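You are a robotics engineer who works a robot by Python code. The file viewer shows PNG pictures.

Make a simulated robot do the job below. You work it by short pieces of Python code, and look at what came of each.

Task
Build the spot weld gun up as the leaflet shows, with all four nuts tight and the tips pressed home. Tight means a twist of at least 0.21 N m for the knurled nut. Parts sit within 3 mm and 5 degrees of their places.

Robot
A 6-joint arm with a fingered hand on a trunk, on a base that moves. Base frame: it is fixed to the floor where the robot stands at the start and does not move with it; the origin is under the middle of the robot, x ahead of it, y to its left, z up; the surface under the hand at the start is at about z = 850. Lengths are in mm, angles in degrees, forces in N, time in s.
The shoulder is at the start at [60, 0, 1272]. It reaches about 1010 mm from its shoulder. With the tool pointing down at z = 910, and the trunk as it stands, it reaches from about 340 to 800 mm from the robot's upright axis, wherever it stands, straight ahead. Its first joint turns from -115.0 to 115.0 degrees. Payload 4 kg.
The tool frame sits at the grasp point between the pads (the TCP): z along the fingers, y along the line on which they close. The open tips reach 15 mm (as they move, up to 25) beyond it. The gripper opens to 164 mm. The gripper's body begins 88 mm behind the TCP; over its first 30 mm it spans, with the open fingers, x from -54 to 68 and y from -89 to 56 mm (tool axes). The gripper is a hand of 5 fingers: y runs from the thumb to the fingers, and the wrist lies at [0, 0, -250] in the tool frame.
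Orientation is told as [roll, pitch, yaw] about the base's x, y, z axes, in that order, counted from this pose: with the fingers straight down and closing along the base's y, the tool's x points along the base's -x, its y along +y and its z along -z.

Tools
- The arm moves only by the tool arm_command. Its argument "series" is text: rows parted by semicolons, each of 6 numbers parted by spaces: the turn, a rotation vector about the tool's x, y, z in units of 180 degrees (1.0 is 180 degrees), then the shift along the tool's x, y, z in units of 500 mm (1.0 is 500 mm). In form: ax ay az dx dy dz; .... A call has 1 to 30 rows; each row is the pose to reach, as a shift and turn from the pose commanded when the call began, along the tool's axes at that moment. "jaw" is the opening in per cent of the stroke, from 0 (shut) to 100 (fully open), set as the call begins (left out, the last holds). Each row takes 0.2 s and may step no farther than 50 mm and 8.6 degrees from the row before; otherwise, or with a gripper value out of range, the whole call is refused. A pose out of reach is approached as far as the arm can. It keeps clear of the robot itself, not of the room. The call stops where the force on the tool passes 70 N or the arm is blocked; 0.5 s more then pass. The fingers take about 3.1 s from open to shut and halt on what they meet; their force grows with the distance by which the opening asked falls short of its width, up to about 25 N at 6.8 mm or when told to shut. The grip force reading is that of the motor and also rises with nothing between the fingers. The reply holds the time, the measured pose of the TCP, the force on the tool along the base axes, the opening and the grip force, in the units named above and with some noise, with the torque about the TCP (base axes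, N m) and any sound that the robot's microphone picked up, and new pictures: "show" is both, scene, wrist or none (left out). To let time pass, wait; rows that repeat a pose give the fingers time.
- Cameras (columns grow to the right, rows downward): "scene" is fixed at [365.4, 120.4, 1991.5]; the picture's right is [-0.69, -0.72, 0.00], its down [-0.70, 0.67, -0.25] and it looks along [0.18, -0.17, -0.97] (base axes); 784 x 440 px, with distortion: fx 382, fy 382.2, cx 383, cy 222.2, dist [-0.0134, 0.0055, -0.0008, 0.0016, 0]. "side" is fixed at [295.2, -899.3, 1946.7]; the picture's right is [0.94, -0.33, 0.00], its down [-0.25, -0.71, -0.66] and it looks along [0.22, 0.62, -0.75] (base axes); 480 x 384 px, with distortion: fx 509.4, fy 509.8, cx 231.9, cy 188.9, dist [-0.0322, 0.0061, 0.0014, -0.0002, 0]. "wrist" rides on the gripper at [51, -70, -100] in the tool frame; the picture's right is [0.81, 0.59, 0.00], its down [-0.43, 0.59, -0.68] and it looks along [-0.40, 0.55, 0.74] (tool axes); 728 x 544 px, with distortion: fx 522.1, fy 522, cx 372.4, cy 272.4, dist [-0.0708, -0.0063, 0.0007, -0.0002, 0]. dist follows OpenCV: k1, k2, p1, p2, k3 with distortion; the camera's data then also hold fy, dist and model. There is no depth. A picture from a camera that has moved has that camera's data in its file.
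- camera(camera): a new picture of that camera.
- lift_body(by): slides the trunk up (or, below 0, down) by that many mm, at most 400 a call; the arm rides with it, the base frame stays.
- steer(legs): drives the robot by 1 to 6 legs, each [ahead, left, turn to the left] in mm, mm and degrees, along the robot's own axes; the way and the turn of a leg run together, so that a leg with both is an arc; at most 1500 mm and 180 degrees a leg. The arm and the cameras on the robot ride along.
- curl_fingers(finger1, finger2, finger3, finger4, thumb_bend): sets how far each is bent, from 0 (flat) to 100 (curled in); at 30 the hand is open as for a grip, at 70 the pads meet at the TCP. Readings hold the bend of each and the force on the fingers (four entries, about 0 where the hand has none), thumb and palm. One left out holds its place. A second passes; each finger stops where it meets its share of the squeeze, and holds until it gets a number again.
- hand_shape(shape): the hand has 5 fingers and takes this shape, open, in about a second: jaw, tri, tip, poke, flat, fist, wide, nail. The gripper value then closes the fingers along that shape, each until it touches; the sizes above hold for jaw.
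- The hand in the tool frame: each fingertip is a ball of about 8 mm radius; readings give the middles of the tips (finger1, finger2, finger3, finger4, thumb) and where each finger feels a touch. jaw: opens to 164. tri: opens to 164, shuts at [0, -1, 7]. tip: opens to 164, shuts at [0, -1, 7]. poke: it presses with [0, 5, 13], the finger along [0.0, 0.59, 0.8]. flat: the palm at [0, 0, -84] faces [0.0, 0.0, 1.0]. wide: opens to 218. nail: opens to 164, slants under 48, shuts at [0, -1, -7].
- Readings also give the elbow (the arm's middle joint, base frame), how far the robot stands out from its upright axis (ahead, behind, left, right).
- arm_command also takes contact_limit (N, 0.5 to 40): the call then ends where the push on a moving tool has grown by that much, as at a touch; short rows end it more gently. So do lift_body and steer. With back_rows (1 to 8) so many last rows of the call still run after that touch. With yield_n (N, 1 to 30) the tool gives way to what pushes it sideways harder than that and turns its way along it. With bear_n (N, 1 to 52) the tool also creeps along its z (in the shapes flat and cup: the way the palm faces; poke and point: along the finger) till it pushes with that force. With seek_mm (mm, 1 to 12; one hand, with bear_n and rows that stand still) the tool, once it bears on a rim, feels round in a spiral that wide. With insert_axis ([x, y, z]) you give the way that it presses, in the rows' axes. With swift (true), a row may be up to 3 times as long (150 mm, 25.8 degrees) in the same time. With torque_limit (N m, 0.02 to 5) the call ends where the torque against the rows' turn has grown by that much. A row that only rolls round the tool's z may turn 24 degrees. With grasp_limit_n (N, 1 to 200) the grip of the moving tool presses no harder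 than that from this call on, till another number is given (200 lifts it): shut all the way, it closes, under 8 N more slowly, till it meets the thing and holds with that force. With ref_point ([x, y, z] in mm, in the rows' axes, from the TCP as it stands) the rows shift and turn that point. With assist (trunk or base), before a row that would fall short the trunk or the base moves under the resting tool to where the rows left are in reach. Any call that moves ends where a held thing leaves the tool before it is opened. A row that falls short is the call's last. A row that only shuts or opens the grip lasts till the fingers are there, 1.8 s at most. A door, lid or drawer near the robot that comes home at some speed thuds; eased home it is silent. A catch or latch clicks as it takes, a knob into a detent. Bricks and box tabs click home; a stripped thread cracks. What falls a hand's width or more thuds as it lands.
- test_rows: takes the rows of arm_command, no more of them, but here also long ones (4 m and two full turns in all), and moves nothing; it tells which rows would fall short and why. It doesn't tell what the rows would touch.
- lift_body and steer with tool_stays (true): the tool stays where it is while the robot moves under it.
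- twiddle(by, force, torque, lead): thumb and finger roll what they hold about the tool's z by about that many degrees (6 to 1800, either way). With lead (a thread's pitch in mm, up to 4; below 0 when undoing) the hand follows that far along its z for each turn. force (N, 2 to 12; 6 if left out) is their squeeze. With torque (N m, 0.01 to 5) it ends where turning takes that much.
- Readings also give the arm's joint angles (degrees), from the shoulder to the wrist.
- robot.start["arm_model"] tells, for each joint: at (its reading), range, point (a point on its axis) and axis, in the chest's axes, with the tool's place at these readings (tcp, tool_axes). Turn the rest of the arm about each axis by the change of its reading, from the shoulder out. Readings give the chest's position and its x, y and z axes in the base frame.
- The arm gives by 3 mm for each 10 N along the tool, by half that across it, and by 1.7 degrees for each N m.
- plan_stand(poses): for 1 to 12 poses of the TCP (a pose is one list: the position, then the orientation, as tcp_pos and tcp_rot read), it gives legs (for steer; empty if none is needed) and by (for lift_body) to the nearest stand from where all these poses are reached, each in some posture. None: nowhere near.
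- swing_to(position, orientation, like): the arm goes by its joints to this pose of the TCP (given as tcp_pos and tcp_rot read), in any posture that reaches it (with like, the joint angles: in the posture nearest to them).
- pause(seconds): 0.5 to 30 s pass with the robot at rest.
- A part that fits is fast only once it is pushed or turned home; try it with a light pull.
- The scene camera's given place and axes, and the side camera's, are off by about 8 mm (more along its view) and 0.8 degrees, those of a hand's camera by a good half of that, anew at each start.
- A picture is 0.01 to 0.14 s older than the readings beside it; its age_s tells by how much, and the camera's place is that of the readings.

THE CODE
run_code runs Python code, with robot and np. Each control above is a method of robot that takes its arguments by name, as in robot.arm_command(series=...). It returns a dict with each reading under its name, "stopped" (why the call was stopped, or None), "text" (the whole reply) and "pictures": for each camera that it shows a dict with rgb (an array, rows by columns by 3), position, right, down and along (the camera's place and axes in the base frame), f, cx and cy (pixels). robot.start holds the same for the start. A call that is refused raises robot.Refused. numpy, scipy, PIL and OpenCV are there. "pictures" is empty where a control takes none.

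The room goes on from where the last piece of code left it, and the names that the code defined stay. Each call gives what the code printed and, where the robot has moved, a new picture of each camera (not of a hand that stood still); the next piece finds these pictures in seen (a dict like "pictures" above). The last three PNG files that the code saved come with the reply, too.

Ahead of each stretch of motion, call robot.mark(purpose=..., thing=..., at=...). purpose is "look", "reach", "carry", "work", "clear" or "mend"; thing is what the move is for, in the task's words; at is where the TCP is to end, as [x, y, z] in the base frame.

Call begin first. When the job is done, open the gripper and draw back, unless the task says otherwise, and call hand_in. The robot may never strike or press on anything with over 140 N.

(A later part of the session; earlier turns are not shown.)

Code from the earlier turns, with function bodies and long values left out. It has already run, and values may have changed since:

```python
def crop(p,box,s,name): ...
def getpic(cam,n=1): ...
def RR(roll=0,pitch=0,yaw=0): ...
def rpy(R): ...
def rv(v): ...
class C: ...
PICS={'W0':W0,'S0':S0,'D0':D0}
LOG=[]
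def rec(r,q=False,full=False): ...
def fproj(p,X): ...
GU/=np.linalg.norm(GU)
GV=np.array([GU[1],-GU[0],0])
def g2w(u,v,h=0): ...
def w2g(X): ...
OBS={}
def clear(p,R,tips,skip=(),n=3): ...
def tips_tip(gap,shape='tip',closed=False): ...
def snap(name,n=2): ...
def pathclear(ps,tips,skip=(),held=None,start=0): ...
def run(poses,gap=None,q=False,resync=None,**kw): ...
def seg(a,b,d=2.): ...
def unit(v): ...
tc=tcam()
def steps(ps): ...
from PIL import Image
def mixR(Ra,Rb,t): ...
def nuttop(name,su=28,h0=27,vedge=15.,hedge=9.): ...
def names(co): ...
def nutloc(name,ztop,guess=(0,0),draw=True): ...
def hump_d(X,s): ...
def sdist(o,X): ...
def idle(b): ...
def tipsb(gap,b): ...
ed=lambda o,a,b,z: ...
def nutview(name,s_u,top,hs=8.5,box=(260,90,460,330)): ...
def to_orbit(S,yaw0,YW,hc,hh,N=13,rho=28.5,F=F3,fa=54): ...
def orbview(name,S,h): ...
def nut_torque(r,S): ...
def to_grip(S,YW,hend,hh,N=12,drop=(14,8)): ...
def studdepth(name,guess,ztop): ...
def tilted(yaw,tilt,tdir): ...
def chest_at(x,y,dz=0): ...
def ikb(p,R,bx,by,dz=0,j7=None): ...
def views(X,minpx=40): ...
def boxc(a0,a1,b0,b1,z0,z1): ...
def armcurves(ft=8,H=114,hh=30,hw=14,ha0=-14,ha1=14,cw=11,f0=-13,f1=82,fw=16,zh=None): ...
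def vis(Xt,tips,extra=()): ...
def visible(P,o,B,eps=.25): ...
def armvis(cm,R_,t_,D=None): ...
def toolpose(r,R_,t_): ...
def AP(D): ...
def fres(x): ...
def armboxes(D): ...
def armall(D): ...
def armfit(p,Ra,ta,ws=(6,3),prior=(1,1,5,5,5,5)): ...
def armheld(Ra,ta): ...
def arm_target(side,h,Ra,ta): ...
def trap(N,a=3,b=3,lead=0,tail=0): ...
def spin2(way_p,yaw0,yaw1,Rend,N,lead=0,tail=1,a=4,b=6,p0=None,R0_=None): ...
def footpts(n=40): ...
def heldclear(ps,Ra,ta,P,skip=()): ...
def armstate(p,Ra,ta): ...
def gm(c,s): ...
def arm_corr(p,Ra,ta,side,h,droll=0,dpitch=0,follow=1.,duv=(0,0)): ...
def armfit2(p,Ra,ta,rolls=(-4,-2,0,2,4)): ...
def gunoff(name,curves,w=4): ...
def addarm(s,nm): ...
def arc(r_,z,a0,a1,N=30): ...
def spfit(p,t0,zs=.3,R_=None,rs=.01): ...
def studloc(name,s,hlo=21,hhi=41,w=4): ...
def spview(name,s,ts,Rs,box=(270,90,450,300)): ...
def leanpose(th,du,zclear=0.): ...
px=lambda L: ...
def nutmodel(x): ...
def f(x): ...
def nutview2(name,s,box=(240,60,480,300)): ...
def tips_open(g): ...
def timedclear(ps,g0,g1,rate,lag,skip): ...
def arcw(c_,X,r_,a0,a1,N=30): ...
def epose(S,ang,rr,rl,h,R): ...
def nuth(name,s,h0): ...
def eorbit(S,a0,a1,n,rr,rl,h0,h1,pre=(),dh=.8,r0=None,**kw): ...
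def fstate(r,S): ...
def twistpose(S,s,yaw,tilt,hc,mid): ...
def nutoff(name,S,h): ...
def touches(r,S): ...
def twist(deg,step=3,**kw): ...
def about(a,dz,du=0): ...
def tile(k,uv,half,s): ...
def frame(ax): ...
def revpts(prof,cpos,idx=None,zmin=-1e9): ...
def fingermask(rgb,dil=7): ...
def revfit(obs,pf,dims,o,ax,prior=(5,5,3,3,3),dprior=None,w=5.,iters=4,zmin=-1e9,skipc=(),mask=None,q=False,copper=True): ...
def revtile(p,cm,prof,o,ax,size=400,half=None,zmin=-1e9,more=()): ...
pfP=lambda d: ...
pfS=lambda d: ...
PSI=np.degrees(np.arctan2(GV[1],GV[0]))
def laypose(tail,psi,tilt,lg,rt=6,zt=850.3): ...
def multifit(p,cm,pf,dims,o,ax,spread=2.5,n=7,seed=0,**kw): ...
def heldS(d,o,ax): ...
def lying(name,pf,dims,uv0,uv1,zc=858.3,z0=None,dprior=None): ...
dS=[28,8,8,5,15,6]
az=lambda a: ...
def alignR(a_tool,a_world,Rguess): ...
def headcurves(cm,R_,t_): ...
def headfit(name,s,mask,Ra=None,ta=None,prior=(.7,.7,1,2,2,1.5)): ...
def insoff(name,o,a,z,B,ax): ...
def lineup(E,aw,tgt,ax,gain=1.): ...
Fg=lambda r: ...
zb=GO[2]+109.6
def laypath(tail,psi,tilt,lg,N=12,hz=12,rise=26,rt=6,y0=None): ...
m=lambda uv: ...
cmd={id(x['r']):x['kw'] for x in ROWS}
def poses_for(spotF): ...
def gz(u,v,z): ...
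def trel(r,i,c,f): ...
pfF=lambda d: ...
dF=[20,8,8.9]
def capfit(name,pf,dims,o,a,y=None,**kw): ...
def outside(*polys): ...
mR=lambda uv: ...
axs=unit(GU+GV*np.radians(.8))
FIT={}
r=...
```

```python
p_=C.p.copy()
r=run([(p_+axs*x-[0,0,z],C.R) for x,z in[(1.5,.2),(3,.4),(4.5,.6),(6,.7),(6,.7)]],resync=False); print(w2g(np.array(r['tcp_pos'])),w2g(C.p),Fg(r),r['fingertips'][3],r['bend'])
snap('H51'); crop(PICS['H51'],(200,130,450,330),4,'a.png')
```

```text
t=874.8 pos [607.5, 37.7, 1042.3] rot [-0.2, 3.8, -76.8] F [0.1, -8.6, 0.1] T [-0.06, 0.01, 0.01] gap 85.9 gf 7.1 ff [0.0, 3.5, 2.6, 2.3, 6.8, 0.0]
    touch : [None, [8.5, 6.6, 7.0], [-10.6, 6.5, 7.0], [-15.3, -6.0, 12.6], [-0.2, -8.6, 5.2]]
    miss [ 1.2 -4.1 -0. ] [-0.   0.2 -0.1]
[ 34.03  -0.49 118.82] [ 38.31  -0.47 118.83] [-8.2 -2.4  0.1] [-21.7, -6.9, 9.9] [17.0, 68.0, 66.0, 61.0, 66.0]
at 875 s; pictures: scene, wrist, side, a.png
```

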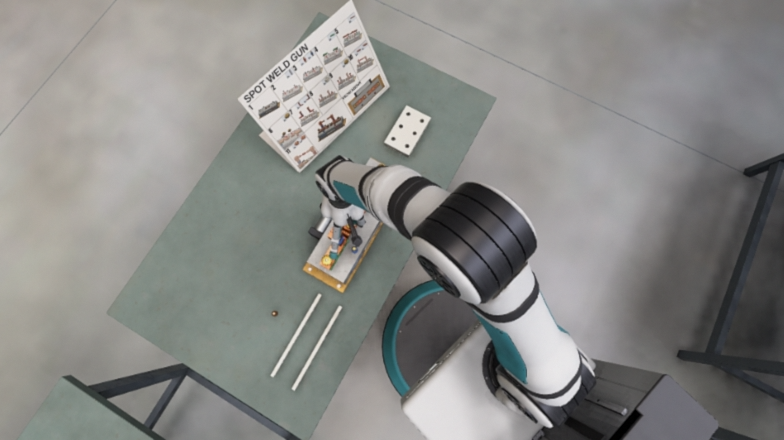

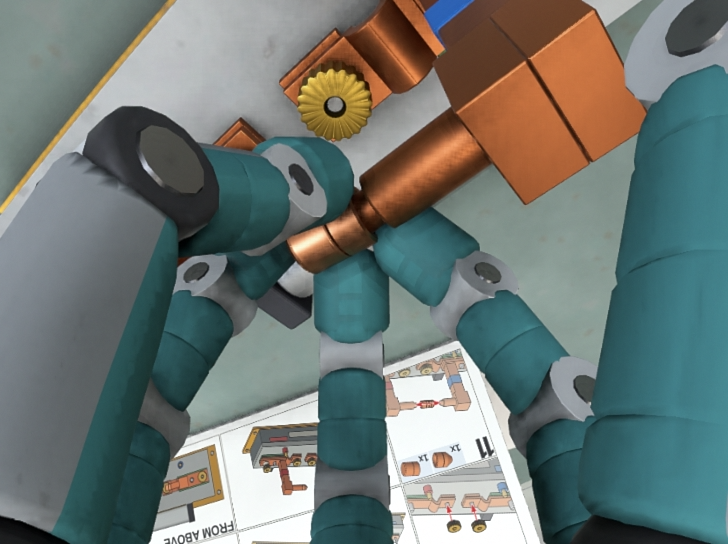

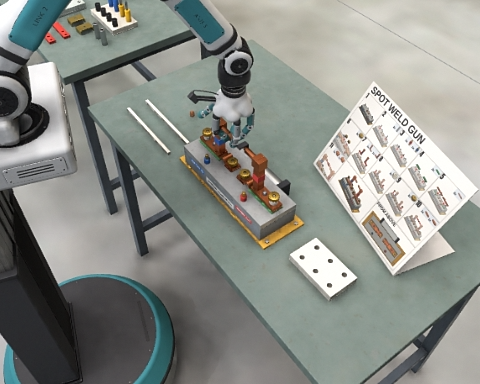

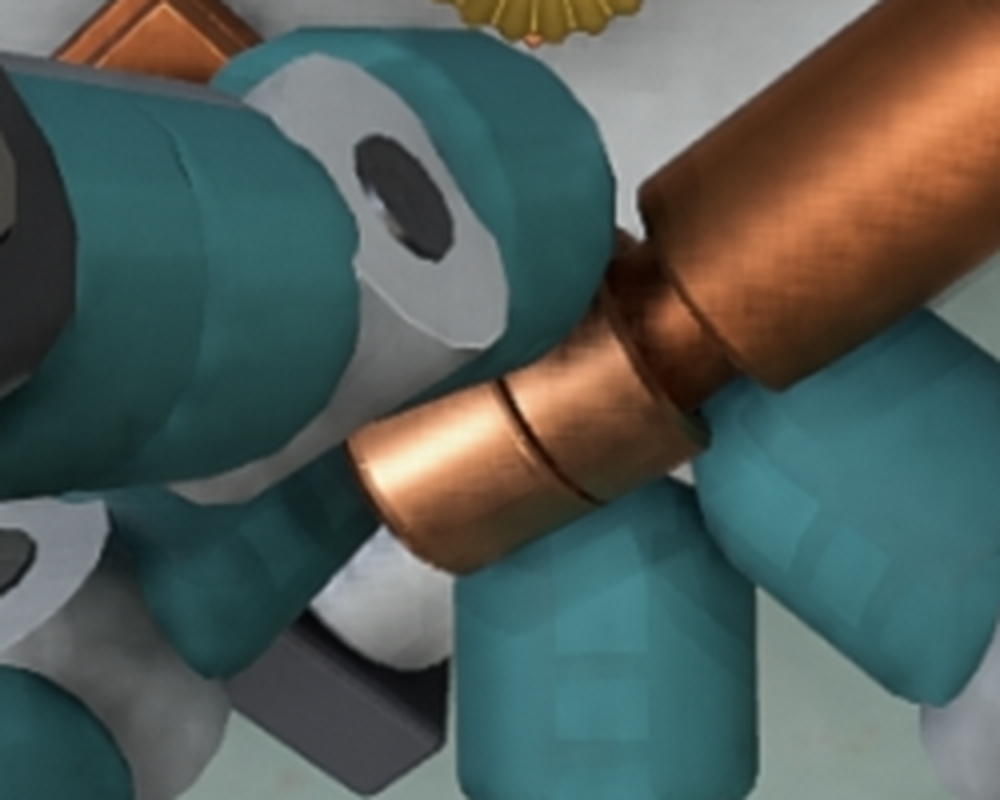

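```python
def jointfit(k,o0,a0,extra=()):
    Rk=RR(*PICS[k]['r']['tcp_rot']); pk=np.array(PICS[k]['r']['tcp_pos']); c0=fproj(tc,np.array(o0,float))[0]
    oS3,aS3,_=multifit(PICS[k],tc,pfS,dS,Rk.T@(g2w(70.7,.2,109.5)-pk),Rk.T@-axs,prior=(.3,.3,1.,1.,1),w=5,spread=.7,n=4,zmin=3,mask=lambda uv:uv[:,0]>c0[0]+10,skipc=(7,8,9))
    m_=outside([(200,120),(356,120),(356,190),(346,213),(325,225),(300,232),(200,270)],[c0+[-8,-24],c0+[20,-40],c0+[45,10],c0+[14,22]],*extra)
    o_,a_,_=multifit(PICS[k],tc,pfF,dF,o0,a0,prior=(8,8,.7,.7,2),w=4,spread=.6,n=6,skipc=(2,),mask=m_,fm=False,rb=True)
    FIT[k]=(o_,a_,oS3,aS3); print(k,'mouth-shoulder',(o_-(oS3+aS3*28)).round(1),'tilt y,z',np.degrees(a_-aS3)[1:].round(1),'end',(o_+a_*20).round(1))
    return revtile(PICS[k],tc,pfF(dF),o_,a_,600,half=65,more=[(tc,seg(oS3+aS3*10,oS3+aS3*60,1.),(255,0,255))])
Image.fromarray(np.hstack([jointfit('H50',[6.8,-1.5,9.6],[-1,-.02,-.15]),jointfit('H51',[4.8,-1.3,9.6],[-1,-.1,-.15])])).save('a.png')
print(C.last['text'])
```

```text
revfit n 68 o [39.28 -2.9  12.52] ax [-1.    0.06 -0.07] dims [28.  8.  8.  5. 15.  6.] med 0.19 sd [0.26 0.29 0.43 0.24 0.18]
revfit n 91 o [ 6.42 -0.88 10.45] ax [-0.99 -0.02 -0.14] dims [20.   8.   8.9] med 0.54 sd [1.34 0.74 0.43 0.32 0.15]
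H50 mouth-shoulder [-5.   0.5 -0.2] tilt y,z [-4.6 -4.2] end [-13.4  -1.3   7.6]
revfit n 61 o [36.   -2.09 12.26] ax [-1.    0.06 -0.07] dims [28.  8.  8.  5. 15.  6.] med 0.14 sd [0.27 0.3  0.45 0.25 0.21]
revfit n 70 o [ 5.47 -1.65  7.5 ] ax [-0.99 -0.12 -0.1 ] dims [20.   8.   8.9] med 0.57 sd [0.96 1.16 0.71 0.51 0.29]
H51 mouth-shoulder [-2.6 -1.2 -2.9] tilt y,z [-10.  -2.] end [-14.3  -4.    5.5]
t: 874.8
tcp_pos: [607.5, 37.7, 1042.3]
tcp_rot: [-0.2, 3.8, -76.8]
ft_force: [0.1, -8.6, 0.1]
torque: [-0.06, 0.01, 0.01]
finger_gap: 85.9
gripper_force: 7.1
shape: fingers
bend: [17.0, 68.0, 66.0, 61.0, 66.0]
finger forces: [0.0, 3.5, 2.6, 2.3, 6.8, 0.0]
fingertips: [[98.6, -32.0, 1.0], [6.8, 11.0, 6.0], [-10.8, 12.6, 7.5], [-21.7, -6.9, 9.9], [0.1, -14.2, 6.5]]
touch: [-, [8.5, 6.6, 7.0], [-10.6, 6.5, 7.0], [-15.3, -6.0, 12.6], [-0.2, -8.6, 5.2]]
joint angles: [-1.1, 35.5, 0.0, 110.5, 6.3, 35.0, -17.4]
elbow: [351.1, 16.8, 1605.6]
joints allow a turn about the tool's z of: [190.0, -150.0]
trunk travel left (down, up): [-870.0, 120.0]
robot x, y, heading: [58.0, 12.4, -0.2]
stands out: [612.0, 332.0, 312.0, 310.0]
chest position: [56.2, 14.6, 1342.3]
chest axes: [[1.0, -0.0022, -0.0017], [0.0022, 1.0, 0.0001], [0.0017, -0.0001, 1.0]]
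at 875 s; pictures: a.png
```

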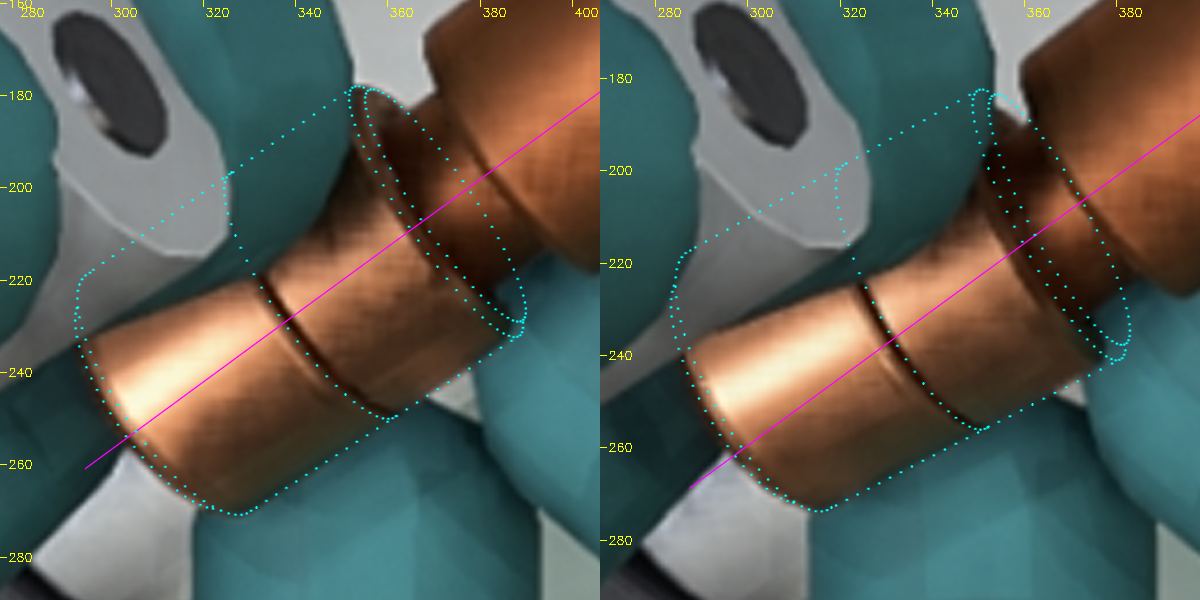

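```python
pm=np.array(r['tcp_pos']); Rm=RR(*r['tcp_rot']); pv=pm+Rm@np.array([2.5,-.3,9.8])
D=rv([0,0,7.5])@rv(GV*2.0); print('check: closed end moves',(D@(Rm@[-17,0,0])-Rm@[-17,0,0])@np.stack([GU,GV,[0,0,1]],1))
p0=C.p-axs*3.6; pv0=pv-axs*0.0
ps=[]
for f in(.0,.35,.7,1):
    Df=mixR(np.eye(3),D,f); ps.append((pv+Df@(pm-pv)+(p0-pm),Df@C.R))
print(clear(ps[-1][0],ps[-1][1],r['fingertips'],skip=('shLm',)))
r=run(ps,resync=False); print(w2g(np.array(r['tcp_pos'])),w2g(C.p),Fg(r),r['fingertips'][3],r['bend'])
snap('H52'); Image.fromarray(jointfit('H52',[6,-1.3,9.6],[-1,-.06,-.15])).save('a.png')
```

```text
check: closed end moves [ 0.04  2.21 -0.59]
[(12.9, 'shR', 'f4.1'), (13.4, 'Lhead', 'f2.1'), (27.8, 'Lcol', 'f2.2')]
t=875.9 pos [609.2, 37.7, 1041.5] rot [-0.2, 5.8, -69.4] F [-2.2, -2.6, 1.6] T [-0.02, -0.02, -0.05] gap 85.9 gf 8.2 ff [0.0, 4.4, 2.5, 1.0, 8.3, 0.1]
    touch : [None, [9.2, 7.1, 6.8], [-8.7, 6.5, 6.3], [-14.6, -6.1, 11.6], [1.0, -8.5, 6.7]]
    miss [ 1.4 -0.5 -0.7] [ 0.   0.  -0.2]
[ 33.53   1.13 118.02] [ 34.42  -0.06 118.71] [-1.8 -2.9  1.6] [-21.3, -7.8, 10.5] [17.0, 67.0, 66.0, 61.0, 66.0]
revfit n 67 o [37.24  1.7  12.54] ax [-0.99 -0.07 -0.1 ] dims [28.  8.  8.  5. 15.  6.] med 0.21 sd [0.25 0.29 0.45 0.27 0.15]
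revfit n 90 o [ 4.83  0.1  10.  ] ax [-0.99 -0.1  -0.08] dims [20.   8.   8.9] med 0.44 sd [0.74 0.72 0.43 0.29 0.17]
H52 mouth-shoulder [-4.6  0.2  0.3] tilt y,z [-2.1  1.2] end [-15.   -1.9   8.4]
at 876 s; pictures: scene, wrist, side, a.png
```

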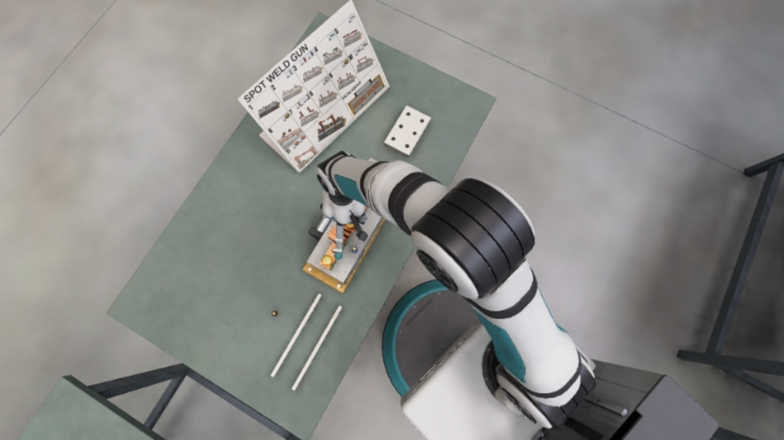

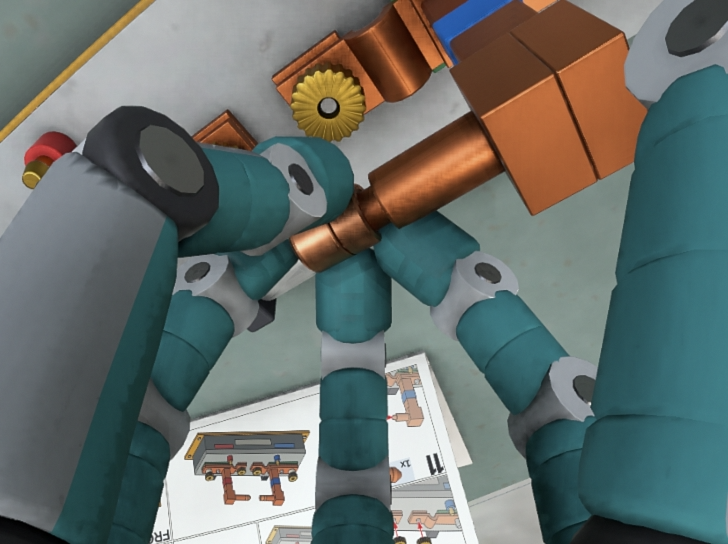

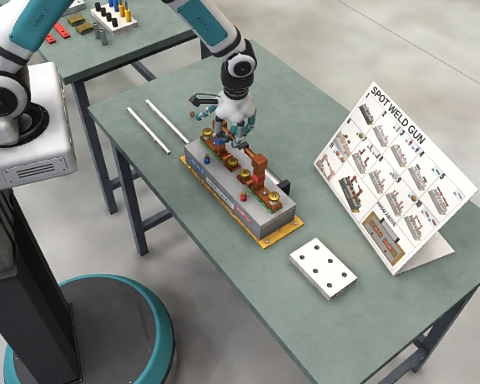

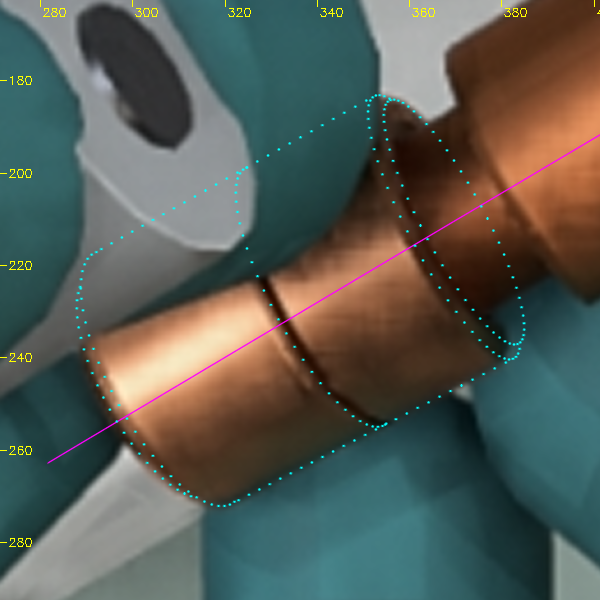

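```python
r=run([(C.p+axs*1.2,C.R)],resync=False,q=True)
r=robot.curl_fingers(finger2=63,finger3=63,thumb_bend=63); rec(r); print(Fg(r),r['bend'],r['fingertips'])
snap('H53'); Image.fromarray(jointfit('H53',[5,0,9.8],[-1,-.08,-.1])).save('a.png')
```

```text
t=877.5 pos [608.0, 39.5, 1041.7] rot [-0.2, 5.8, -69.3] F [0.5, -0.8, 0.5] T [-0.06, 0.01, -0.01] gap 85.8 gf 0.0 ff [0.1, 0.1, 0.0, 1.1, 0.0, 0.0]
    mean force : [0.14, -1.78, 0.22]
    touch : [None, None, None, [-15.9, -7.0, 12.0], None]
[-0.9  0.2  0.5] [18.0, 65.0, 64.0, 60.0, 63.0] [[100.1, -31.7, 0.5], [10.3, 17.8, 5.5], [-12.4, 15.9, 6.8], [-23.2, -6.1, 11.4], [0.4, -20.4, 5.6]]
revfit n 66 o [34.82  1.25 12.24] ax [-0.99 -0.07 -0.1 ] dims [28.  8.  8.  5. 15.  6.] med 0.21 sd [0.26 0.29 0.44 0.25 0.18]
revfit n 71 o [ 6.03 -4.07  5.05] ax [-1.    0.01 -0.06] dims [20.   8.   8.9] med 0.72 sd [2.38 0.89 0.51 0.36 0.24]
H53 mouth-shoulder [-1.  -3.3 -4.3] tilt y,z [4.6 2.5] end [-13.9  -3.9   3.9]
at 877 s; pictures: scene, wrist, side, a.png
```

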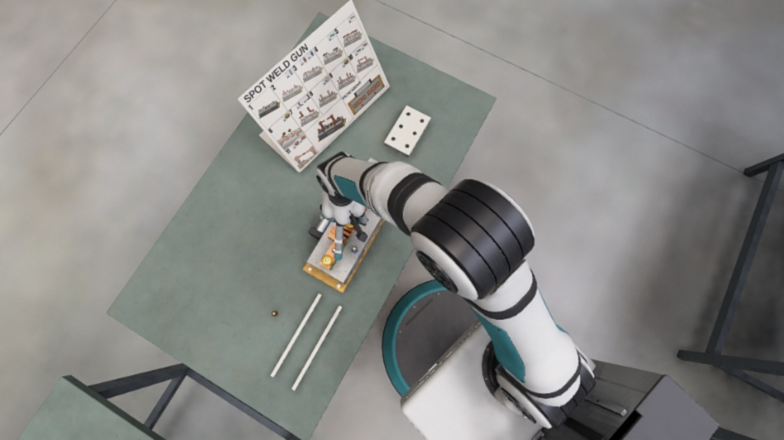

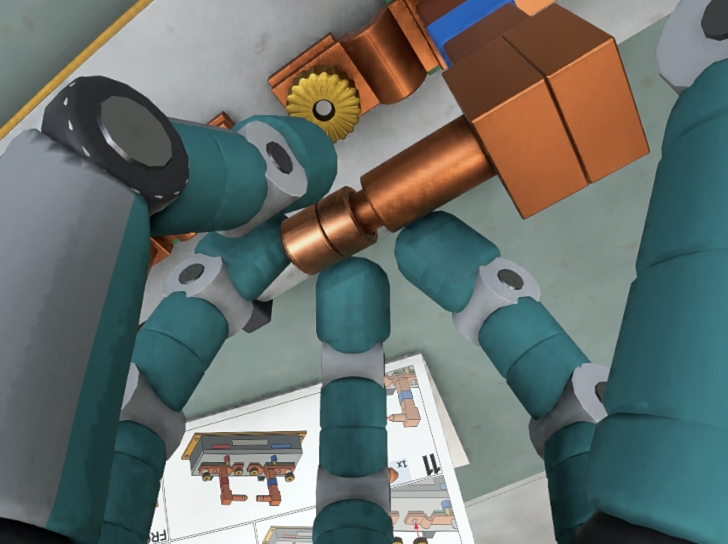

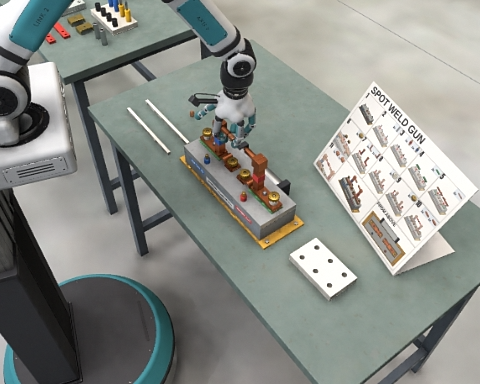

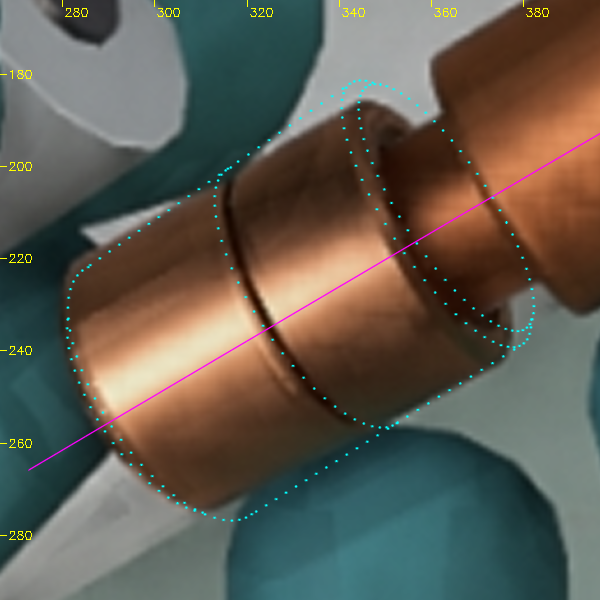

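```python
def jointfit2(k,g=4.5,ty=-3,tz=0,mask=None):
    Rk=RR(*PICS[k]['r']['tcp_rot']); pk=np.array(PICS[k]['r']['tcp_pos']); o0=Rk.T@(g2w(70.7,.2,109.5)-pk); a0=Rk.T@-axs; c0=fproj(tc,o0+a0*28)[0]
    oS3,aS3,_=multifit(PICS[k],tc,pfS,dS,o0,a0,prior=(.3,.3,1.,1.,1),w=5,spread=.7,n=4,zmin=3,mask=lambda uv:uv[:,0]>c0[0]-22,skipc=(7,8,9))
    o1=oS3+aS3*(28+g); c1=fproj(tc,o1)[0]
    m_=outside([c1+[-8,-18],c1+[20,-36],c1+[45,10],c1+[14,18]]); m2=m_ if mask is None else (lambda uv:m_(uv)&mask(uv))
    o_,a_,_=revfit([(PICS[k],tc)],pfF,dF,o1,unit(aS3+np.radians([0,ty,tz])),prior=(8,8,.3,.3,2),w=5,skipc=(2,),mask=m2,fm=False,rb=True)
    FIT[k]=(o_,a_,oS3,aS3); dd=o_-(oS3+aS3*28); print(k,'gap %.1f'%(dd@aS3),(dd-aS3*(dd@aS3)).round(1),'tilt y,z',np.degrees(a_-aS3)[1:].round(1),'end',(o_+a_*20).round(1))
    return revtile(PICS[k],tc,pfF(dF),o_,a_,700,half=70,more=[(tc,seg(oS3+aS3*10,oS3+aS3*60,1.),(255,0,255))])
Image.fromarray(jointfit2('H53')).save('a.png')
```

```text
revfit n 125 o [35.19  1.29 12.3 ] ax [-0.99 -0.08 -0.12] dims [28.  8.  8.  5. 15.  6.] med 0.25 sd [0.23 0.33 0.42 0.25 0.12]
revfit n 166 o [ 3.24 -0.9   8.95] ax [-0.99 -0.11 -0.07] dims [20.   8.   8.9] med 0.58 sd [0.52 0.79 0.53 0.31 0.19]
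H53 gap 4.2 [-0.1  0.3  0.4] tilt y,z [-1.8  2.5] end [-16.6  -3.1   7.5]
at 877 s; pictures: a.png
```

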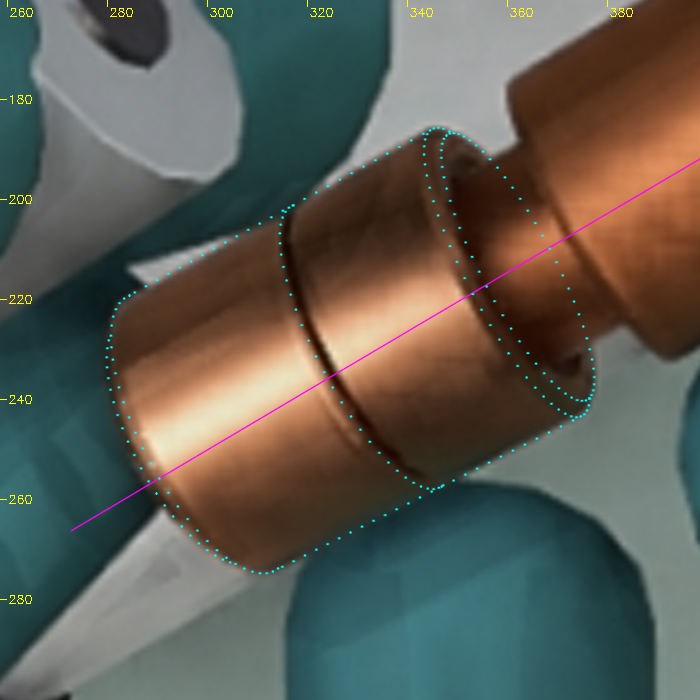

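```python
p_=C.p.copy()
r=run([(p_+axs*x,C.R) for x in(1.5,3,4,4)],grasp_limit_n=25,resync=False); print(w2g(np.array(r['tcp_pos'])),w2g(C.p),Fg(r),r['fingertips'],r['bend'])
snap('H54'); Image.fromarray(jointfit2('H54',3.5)).save('a.png')
```

```text
t=878.4 pos [608.3, 41.8, 1041.6] rot [-0.2, 5.8, -69.3] F [0.7, -2.7, -0.2] T [-0.05, -0.01, 0.04] gap 85.8 gf 0.9 ff [0.1, 0.0, 0.0, 2.5, 0.1, 0.0]
    touch : [None, None, None, [-18.8, -7.1, 12.4], None]
    miss [ 2.  -1.4 -0.6] [ 0.   0.  -0.1]
[ 37.71   1.49 118.12] [ 39.62   0.01 118.71] [-2.8 -0.1 -0.2] [[100.1, -31.7, 0.5], [11.8, 18.5, 5.5], [-12.4, 15.9, 6.8], [-25.4, -8.2, 12.1], [0.4, -20.4, 5.6]] [18.0, 64.0, 64.0, 59.0, 63.0]
revfit n 137 o [32.34  0.84 11.51] ax [-0.99 -0.08 -0.12] dims [28.  8.  8.  5. 15.  6.] med 0.22 sd [0.22 0.3  0.38 0.22 0.12]
revfit n 165 o [ 0.31 -1.29  8.23] ax [-0.99 -0.12 -0.01] dims [20.   8.   8.9] med 0.51 sd [0.53 0.81 0.45 0.26 0.16]
H54 gap 4.3 [-0.1  0.4  0.5] tilt y,z [-2.4  6. ] end [-19.5  -3.7   8. ]
at 878 s; pictures: scene, wrist, side, a.png
```

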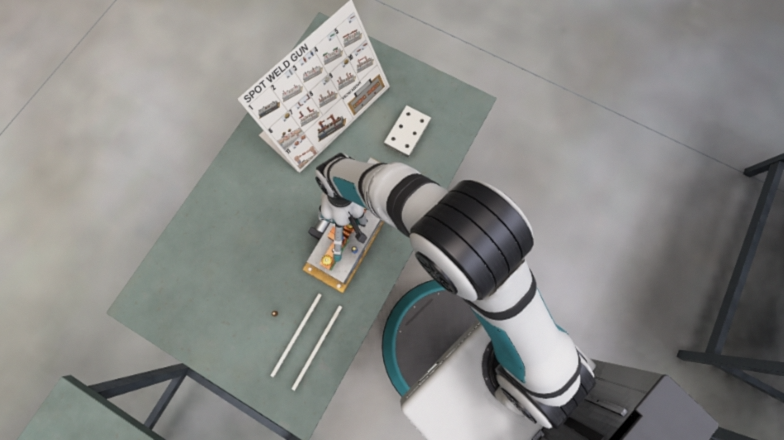

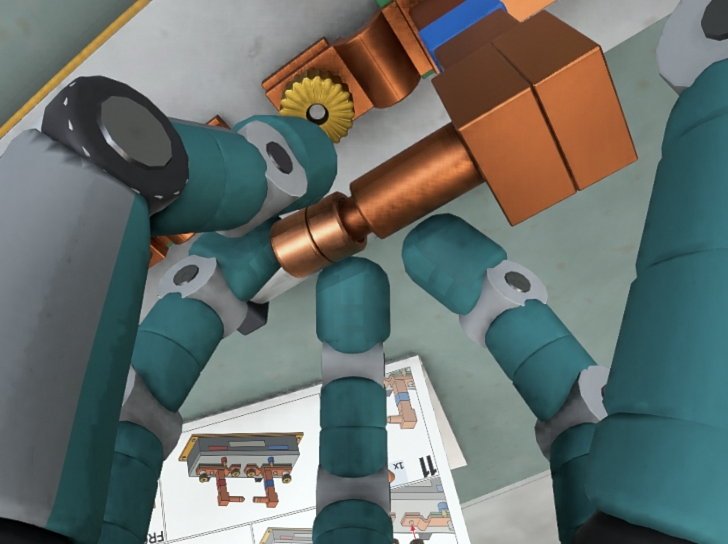

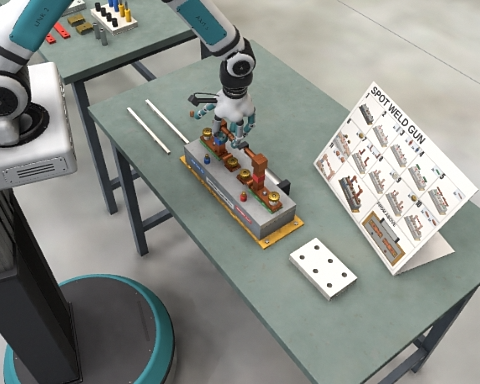

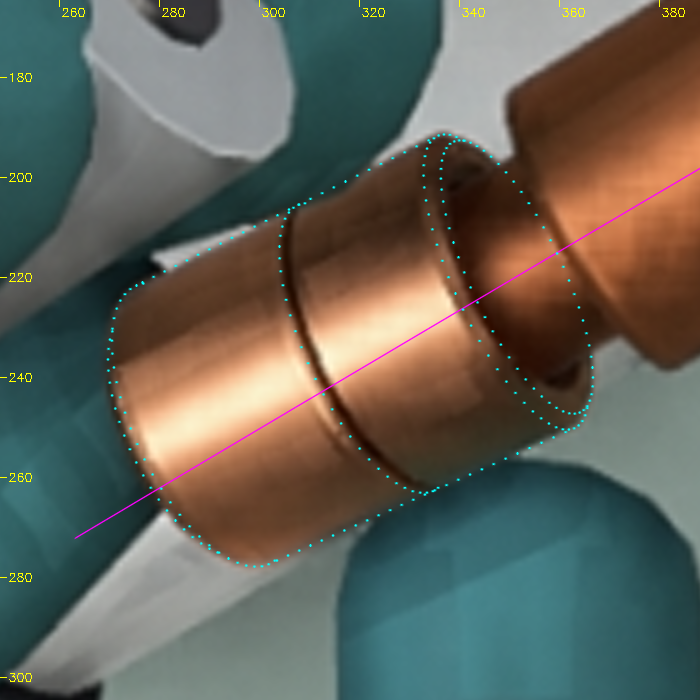

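```python
for i in list(range(8,13))+list(range(18,22))+list(range(27,30))+list(range(35,38)):
    l=LOG[i]; kw=cmd.get(id(l)) or {}; print(i,l['t'],'z',l['tcp_pos'][2],'Fz',l['ft_force'][2],{k:v for k,v in kw.items()},'SNAP' if 'snap' in l['text'] else '',(l['stopped'] or '')[:30])
```

```text
8 17.5 z 963.6 Fz 0.1 {}  
9 19.0 z 953.9 Fz -3.6 {'contact_limit': 6}  stopped in row 5: the force on
10 20.9 z 947.8 Fz 15.8 {'bear_n': 18} SNAP 
11 21.5 z 948.5 Fz 3.0 {}  
12 22.4 z 949.5 Fz -3.3 {}  
18 36.1 z 972.7 Fz -0.4 {}  
19 37.8 z 956.2 Fz -3.6 {'contact_limit': 5}  stopped in row 6: the force on
20 39.7 z 946.3 Fz 16.3 {'bear_n': 18} SNAP 
21 40.8 z 948.0 Fz -3.0 {}  
27 55.2 z 960.4 Fz -0.7 {}  
28 57.2 z 938.0 Fz 0.0 {'contact_limit': 5} SNAP stopped in row 7: the force on
29 57.8 z 938.2 Fz -6.1 {}  
35 72.4 z 962.9 Fz -0.4 {}  
36 74.5 z 939.3 Fz 0.6 {'contact_limit': 5} SNAP stopped in row 7: the force on
37 75.6 z 939.8 Fz -5.5 {}
at 878 s; pictures: none, as the robot has not moved
```

```python
robot.mark(purpose='mend',thing='flat tip',at=[float(x) for x in C.p-axs*14])
p_=C.p.copy()
r=run([(p_-axs*x+[0,0,z]-GV*y,C.R) for x,z,y in[(2.5,.3,.3),(5,.4,.6),(7,.4,.8),(8,.4,.9),(8,.4,.9)]],resync=False); print(w2g(np.array(r['tcp_pos'])),w2g(C.p),Fg(r),r['fingertips'],r['bend'])
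snap('H55'); Image.fromarray(jointfit2('H55',4.2)).save('a.png')
```

```text
t=879.8 pos [608.4, 36.0, 1041.6] rot [-0.3, 5.8, -69.1] F [-0.2, -0.5, 0.7] T [0.0, 0.0, -0.02] gap 85.4 gf 0.1 ff [0.0, 0.0, 0.1, 0.1, 0.0, 0.0]
    miss [ 0.7  0.8 -1. ] [-0.   0.1  0.1]
[ 32.14  -0.13 118.12] [ 31.62  -1.   119.11] [-0.4 -0.3  0.7] [[100.1, -31.7, 0.5], [13.0, 19.1, 6.5], [-13.2, 17.9, 6.5], [-21.9, -7.5, 11.3], [0.0, -21.9, 5.2]] [18.0, 63.0, 63.0, 61.0, 63.0]
revfit n 123 o [38.75  2.53 12.44] ax [-0.99 -0.08 -0.11] dims [28.  8.  8.  5. 15.  6.] med 0.24 sd [0.25 0.33 0.43 0.26 0.11]
revfit n 170 o [6.48 0.4  9.78] ax [-0.99 -0.12 -0.03] dims [20.   8.   8.9] med 0.31 sd [0.51 0.66 0.38 0.24 0.13]
H55 gap 4.4 [-0.2  0.5  1. ] tilt y,z [-2.1  4.9] end [-13.4  -2.    9.3]
at 880 s; pictures: scene, wrist, side, a.png
```

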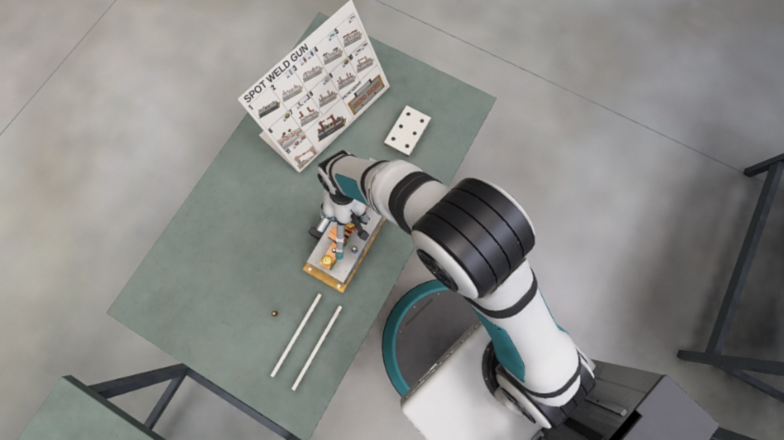

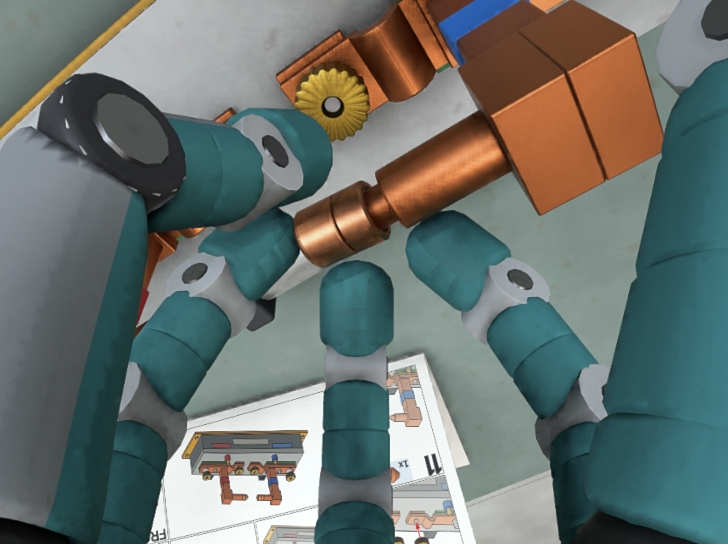

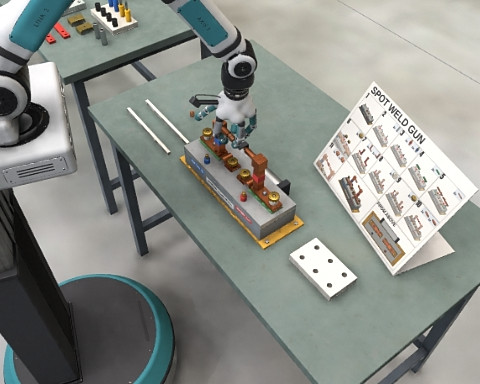

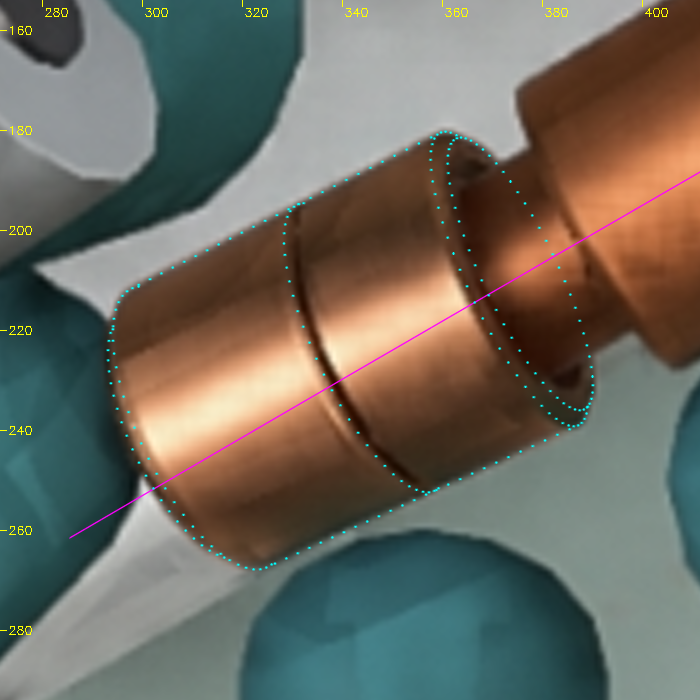

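```python
o_,a_,oS3,aS3=FIT['H55']; pm=np.array(r['tcp_pos']); Rm=RR(*r['tcp_rot'])
P=pm+Rm@(oS3+aS3*45.8); print(w2g(P))
Rp=RR(0,0,az(axs)-198); tgt=P+[0,0,7.0]; cp=tgt+(C.p-pm)*[.5,.5,.5]
ps=[(C.p+(cp-C.p)*f,mixR(C.R,Rp,g)) for f,g in[(.35,.2),(.7,.55),(.95,.87),(1,1)]]
OBS['capL']=('b',g2w(28.7,0,0)[:2],PSI,8,10,zb-9,zb+8)
print(rpy(Rp),steps(ps),pathclear(ps,r['fingertips']),clear(tgt,Rp,tips_tip(12,closed=True),skip=('capL',)))
r=run(ps,resync=False)
snap('H56'); Image.fromarray(jointfit2('H56',4.3,0,4)).save('a.png'); o_,a_,oS3,aS3=FIT['H56']; print(oS3+aS3*45.8,o_+a_*13.5)
```

```text
[ 26.24  -1.   110.18]
[  0.    0.  -91.6] (np.float64(2.0), np.float64(8.1)) [(0.1, 'capL', 'f3.2', 1), (1.0, 'shLm', 'f2.2', 0)] [(-2.1, 'shLm', 'f2.2'), (-1.4, 'Lhead', 'f1.1'), (15.3, 'Lcol', 'f1.2')]
t=881.0 pos [609.9, 29.8, 1041.2] rot [-0.1, -0.2, -91.8] F [0.2, -0.2, -0.3] T [-0.01, 0.01, 0.02] gap 85.4 gf 0.1 ff [0.1, 0.0, 0.0, 0.0, 0.0, 0.0]
    miss [0.9 0.1 0. ] [-0.2  0.1 -0.2]
revfit n 108 o [ 43.08 -14.52   7.92] ax [-0.95  0.32  0.  ] dims [28.  8.  8.  5. 15.  6.] med 0.25 sd [0.22 0.3  0.36 0.16 0.19]
revfit n 165 o [12.15 -4.16  8.29] ax [-0.95  0.28  0.09] dims [20.   8.   8.9] med 0.34 sd [0.35 0.55 0.45 0.17 0.32]
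H56 gap 4.6 [0.  0.1 0.4] tilt y,z [-1.8  5.3] end [-6.9  1.5 10.2]
[-0.38 -0.06  7.94] [-0.73 -0.33  9.55]
at 881 s; pictures: scene, wrist, side, a.png
```

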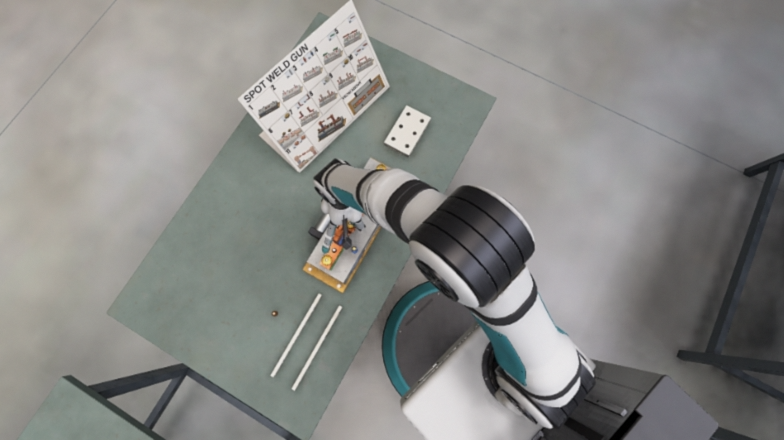

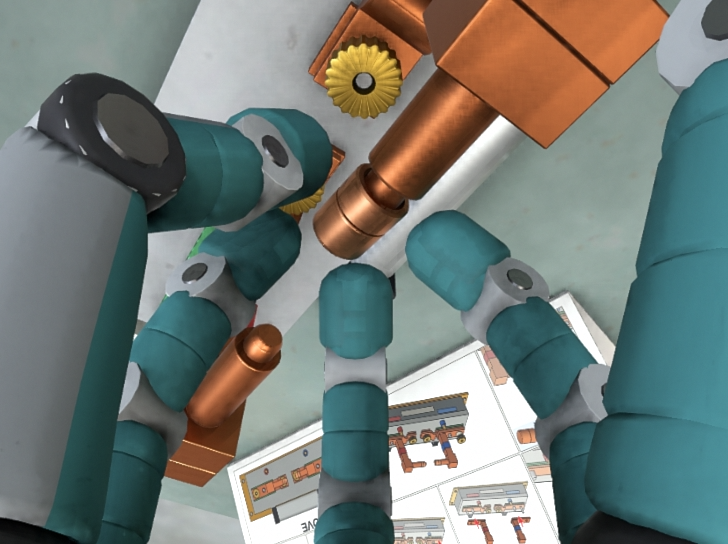

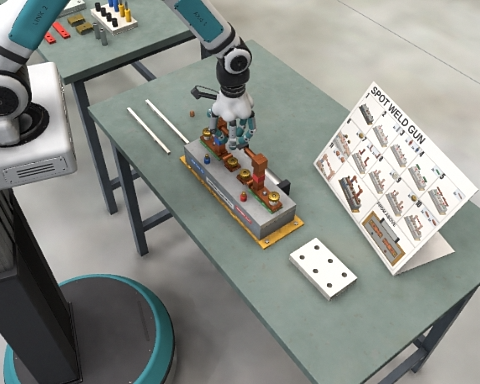

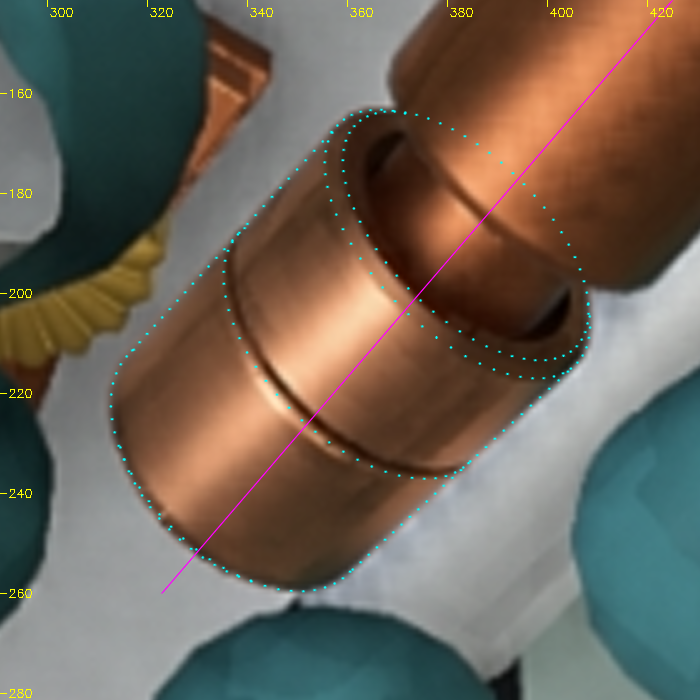

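```python
r=run([(C.p-[0,0,1.8]-GV*.2,C.R)]*2,resync=False,q=True)
r=run([(C.p,C.R)],gap=0,grasp_limit_n=22,resync=False); print(Fg(r),r['fingertips'],r['bend'])
getpic('wrist',1); snap('H57'); crop(PICS['H57'],(270,100,470,300),4,'a.png')
```

```text
t=882.5 pos [609.9, 29.9, 1039.3] rot [-0.1, -0.2, -91.7] F [-1.0, -0.3, 1.0] T [0.0, 0.02, 0.02] gap 12.4 gf 1.1 ff [0.1, 0.8, 1.2, 0.0, 1.7, 0.1]
    mean force : [-0.12, -0.14, 0.26]
    touch : [None, [7.1, 6.3, 6.9], [-3.9, 7.8, 6.9], None, [2.5, -9.3, 6.6]]
    miss [ 1.1  0.2 -0.1] [-0.2  0.1 -0.1]
[ 0. -1.  1.] [[111.3, -35.5, -10.4], [8.8, 12.2, 8.7], [-10.0, 13.5, 8.1], [-111.7, -36.2, -8.6], [0.2, -15.7, 7.0]] [0.0, 66.0, 66.0, 0.0, 67.0]
at 882 s; pictures: scene, wrist, side, a.png
```

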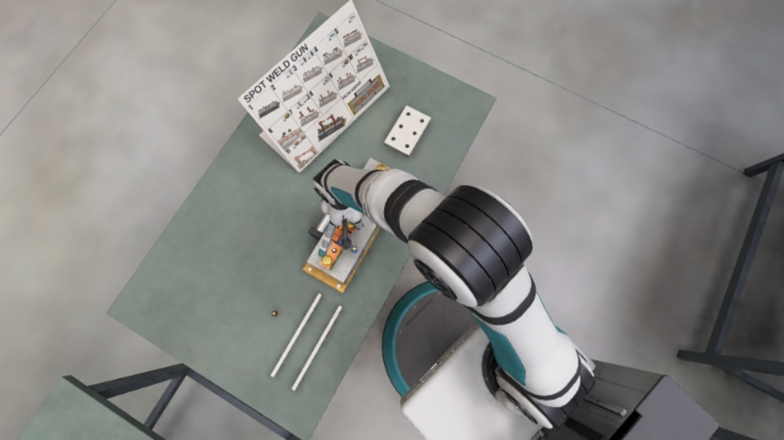

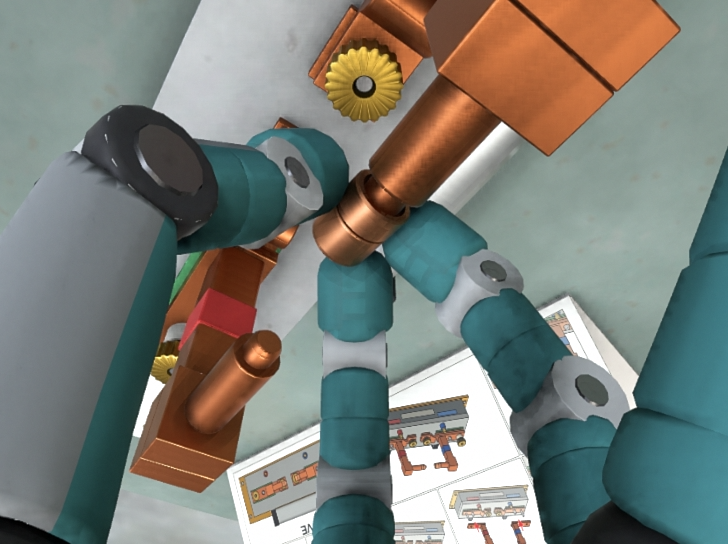

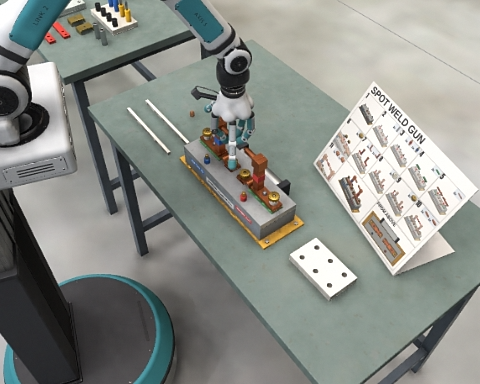

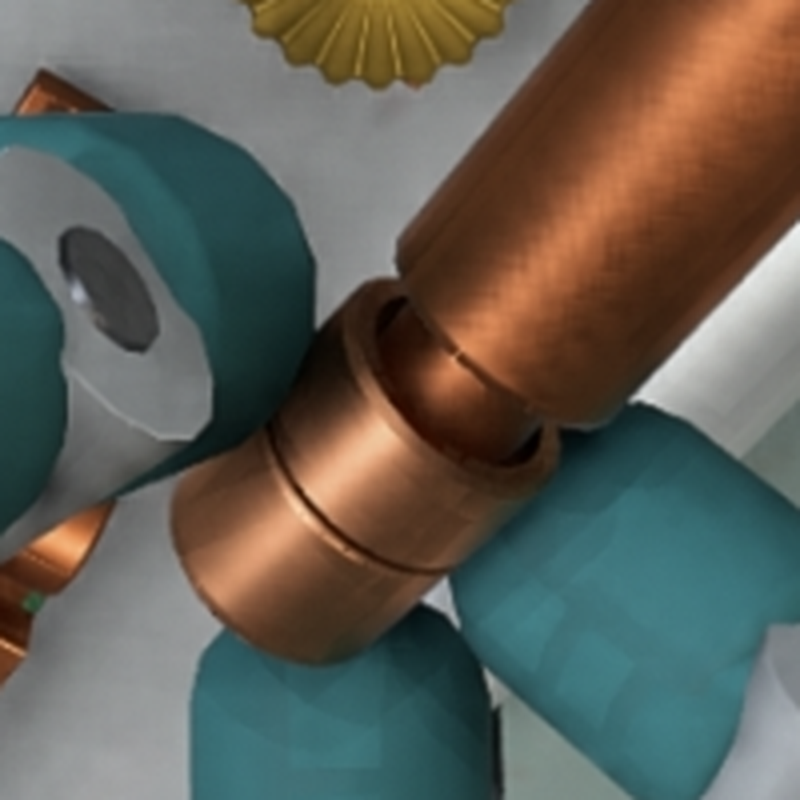

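```python
r=run([(C.p+[0,0,.9],C.R)]*5,gap=0,grasp_limit_n=22,resync=False); print(Fg(r),r['fingertips'],r['bend'])
TH2=[(200,120),(352,120),(353,185),(342,210),(322,222),(300,230),(200,270)]
snap('H58'); Image.fromarray(jointfit2('H58',4.3,0,2,mask=outside(TH2))).save('a.png')
```

```text
t=884.0 pos [609.8, 28.4, 1038.2] rot [-0.1, -0.2, -91.7] F [1.5, -1.5, -1.8] T [0.01, -0.02, -0.02] gap 13.3 gf 22.4 ff [0.0, 11.9, 11.4, 0.1, 18.2, 0.0]
    mean force : [1.0, -1.84, -2.59]
    touch : [None, [6.0, 5.9, 6.2], [-4.2, 8.2, 6.0], None, [1.2, -9.5, 5.6]]
    miss [ 1.  -1.3 -2.1] [-0.2  0.1 -0.1]
[-1.9  1.  -1.8] [[91.1, -29.9, 4.1], [7.5, 10.7, 6.7], [-8.4, 10.9, 5.4], [-91.2, -28.6, 4.9], [0.3, -14.1, 6.2]] [26.0, 67.0, 68.0, 26.0, 66.0]
revfit n 100 o [ 43.59 -14.31   5.64] ax [-0.95  0.32  0.  ] dims [28.  8.  8.  5. 15.  6.] med 0.23 sd [0.22 0.3  0.35 0.15 0.19]
revfit n 112 o [13.1  -4.06  5.63] ax [-0.97  0.25 -0.01] dims [20.   8.   8.9] med 0.5 sd [0.62 0.71 0.3  0.16 0.22]
H58 gap 4.2 [ 0.   0.1 -0.1] tilt y,z [-3.6 -0.4] end [-6.3  1.   5.5]
at 884 s; pictures: scene, wrist, side, a.png
```

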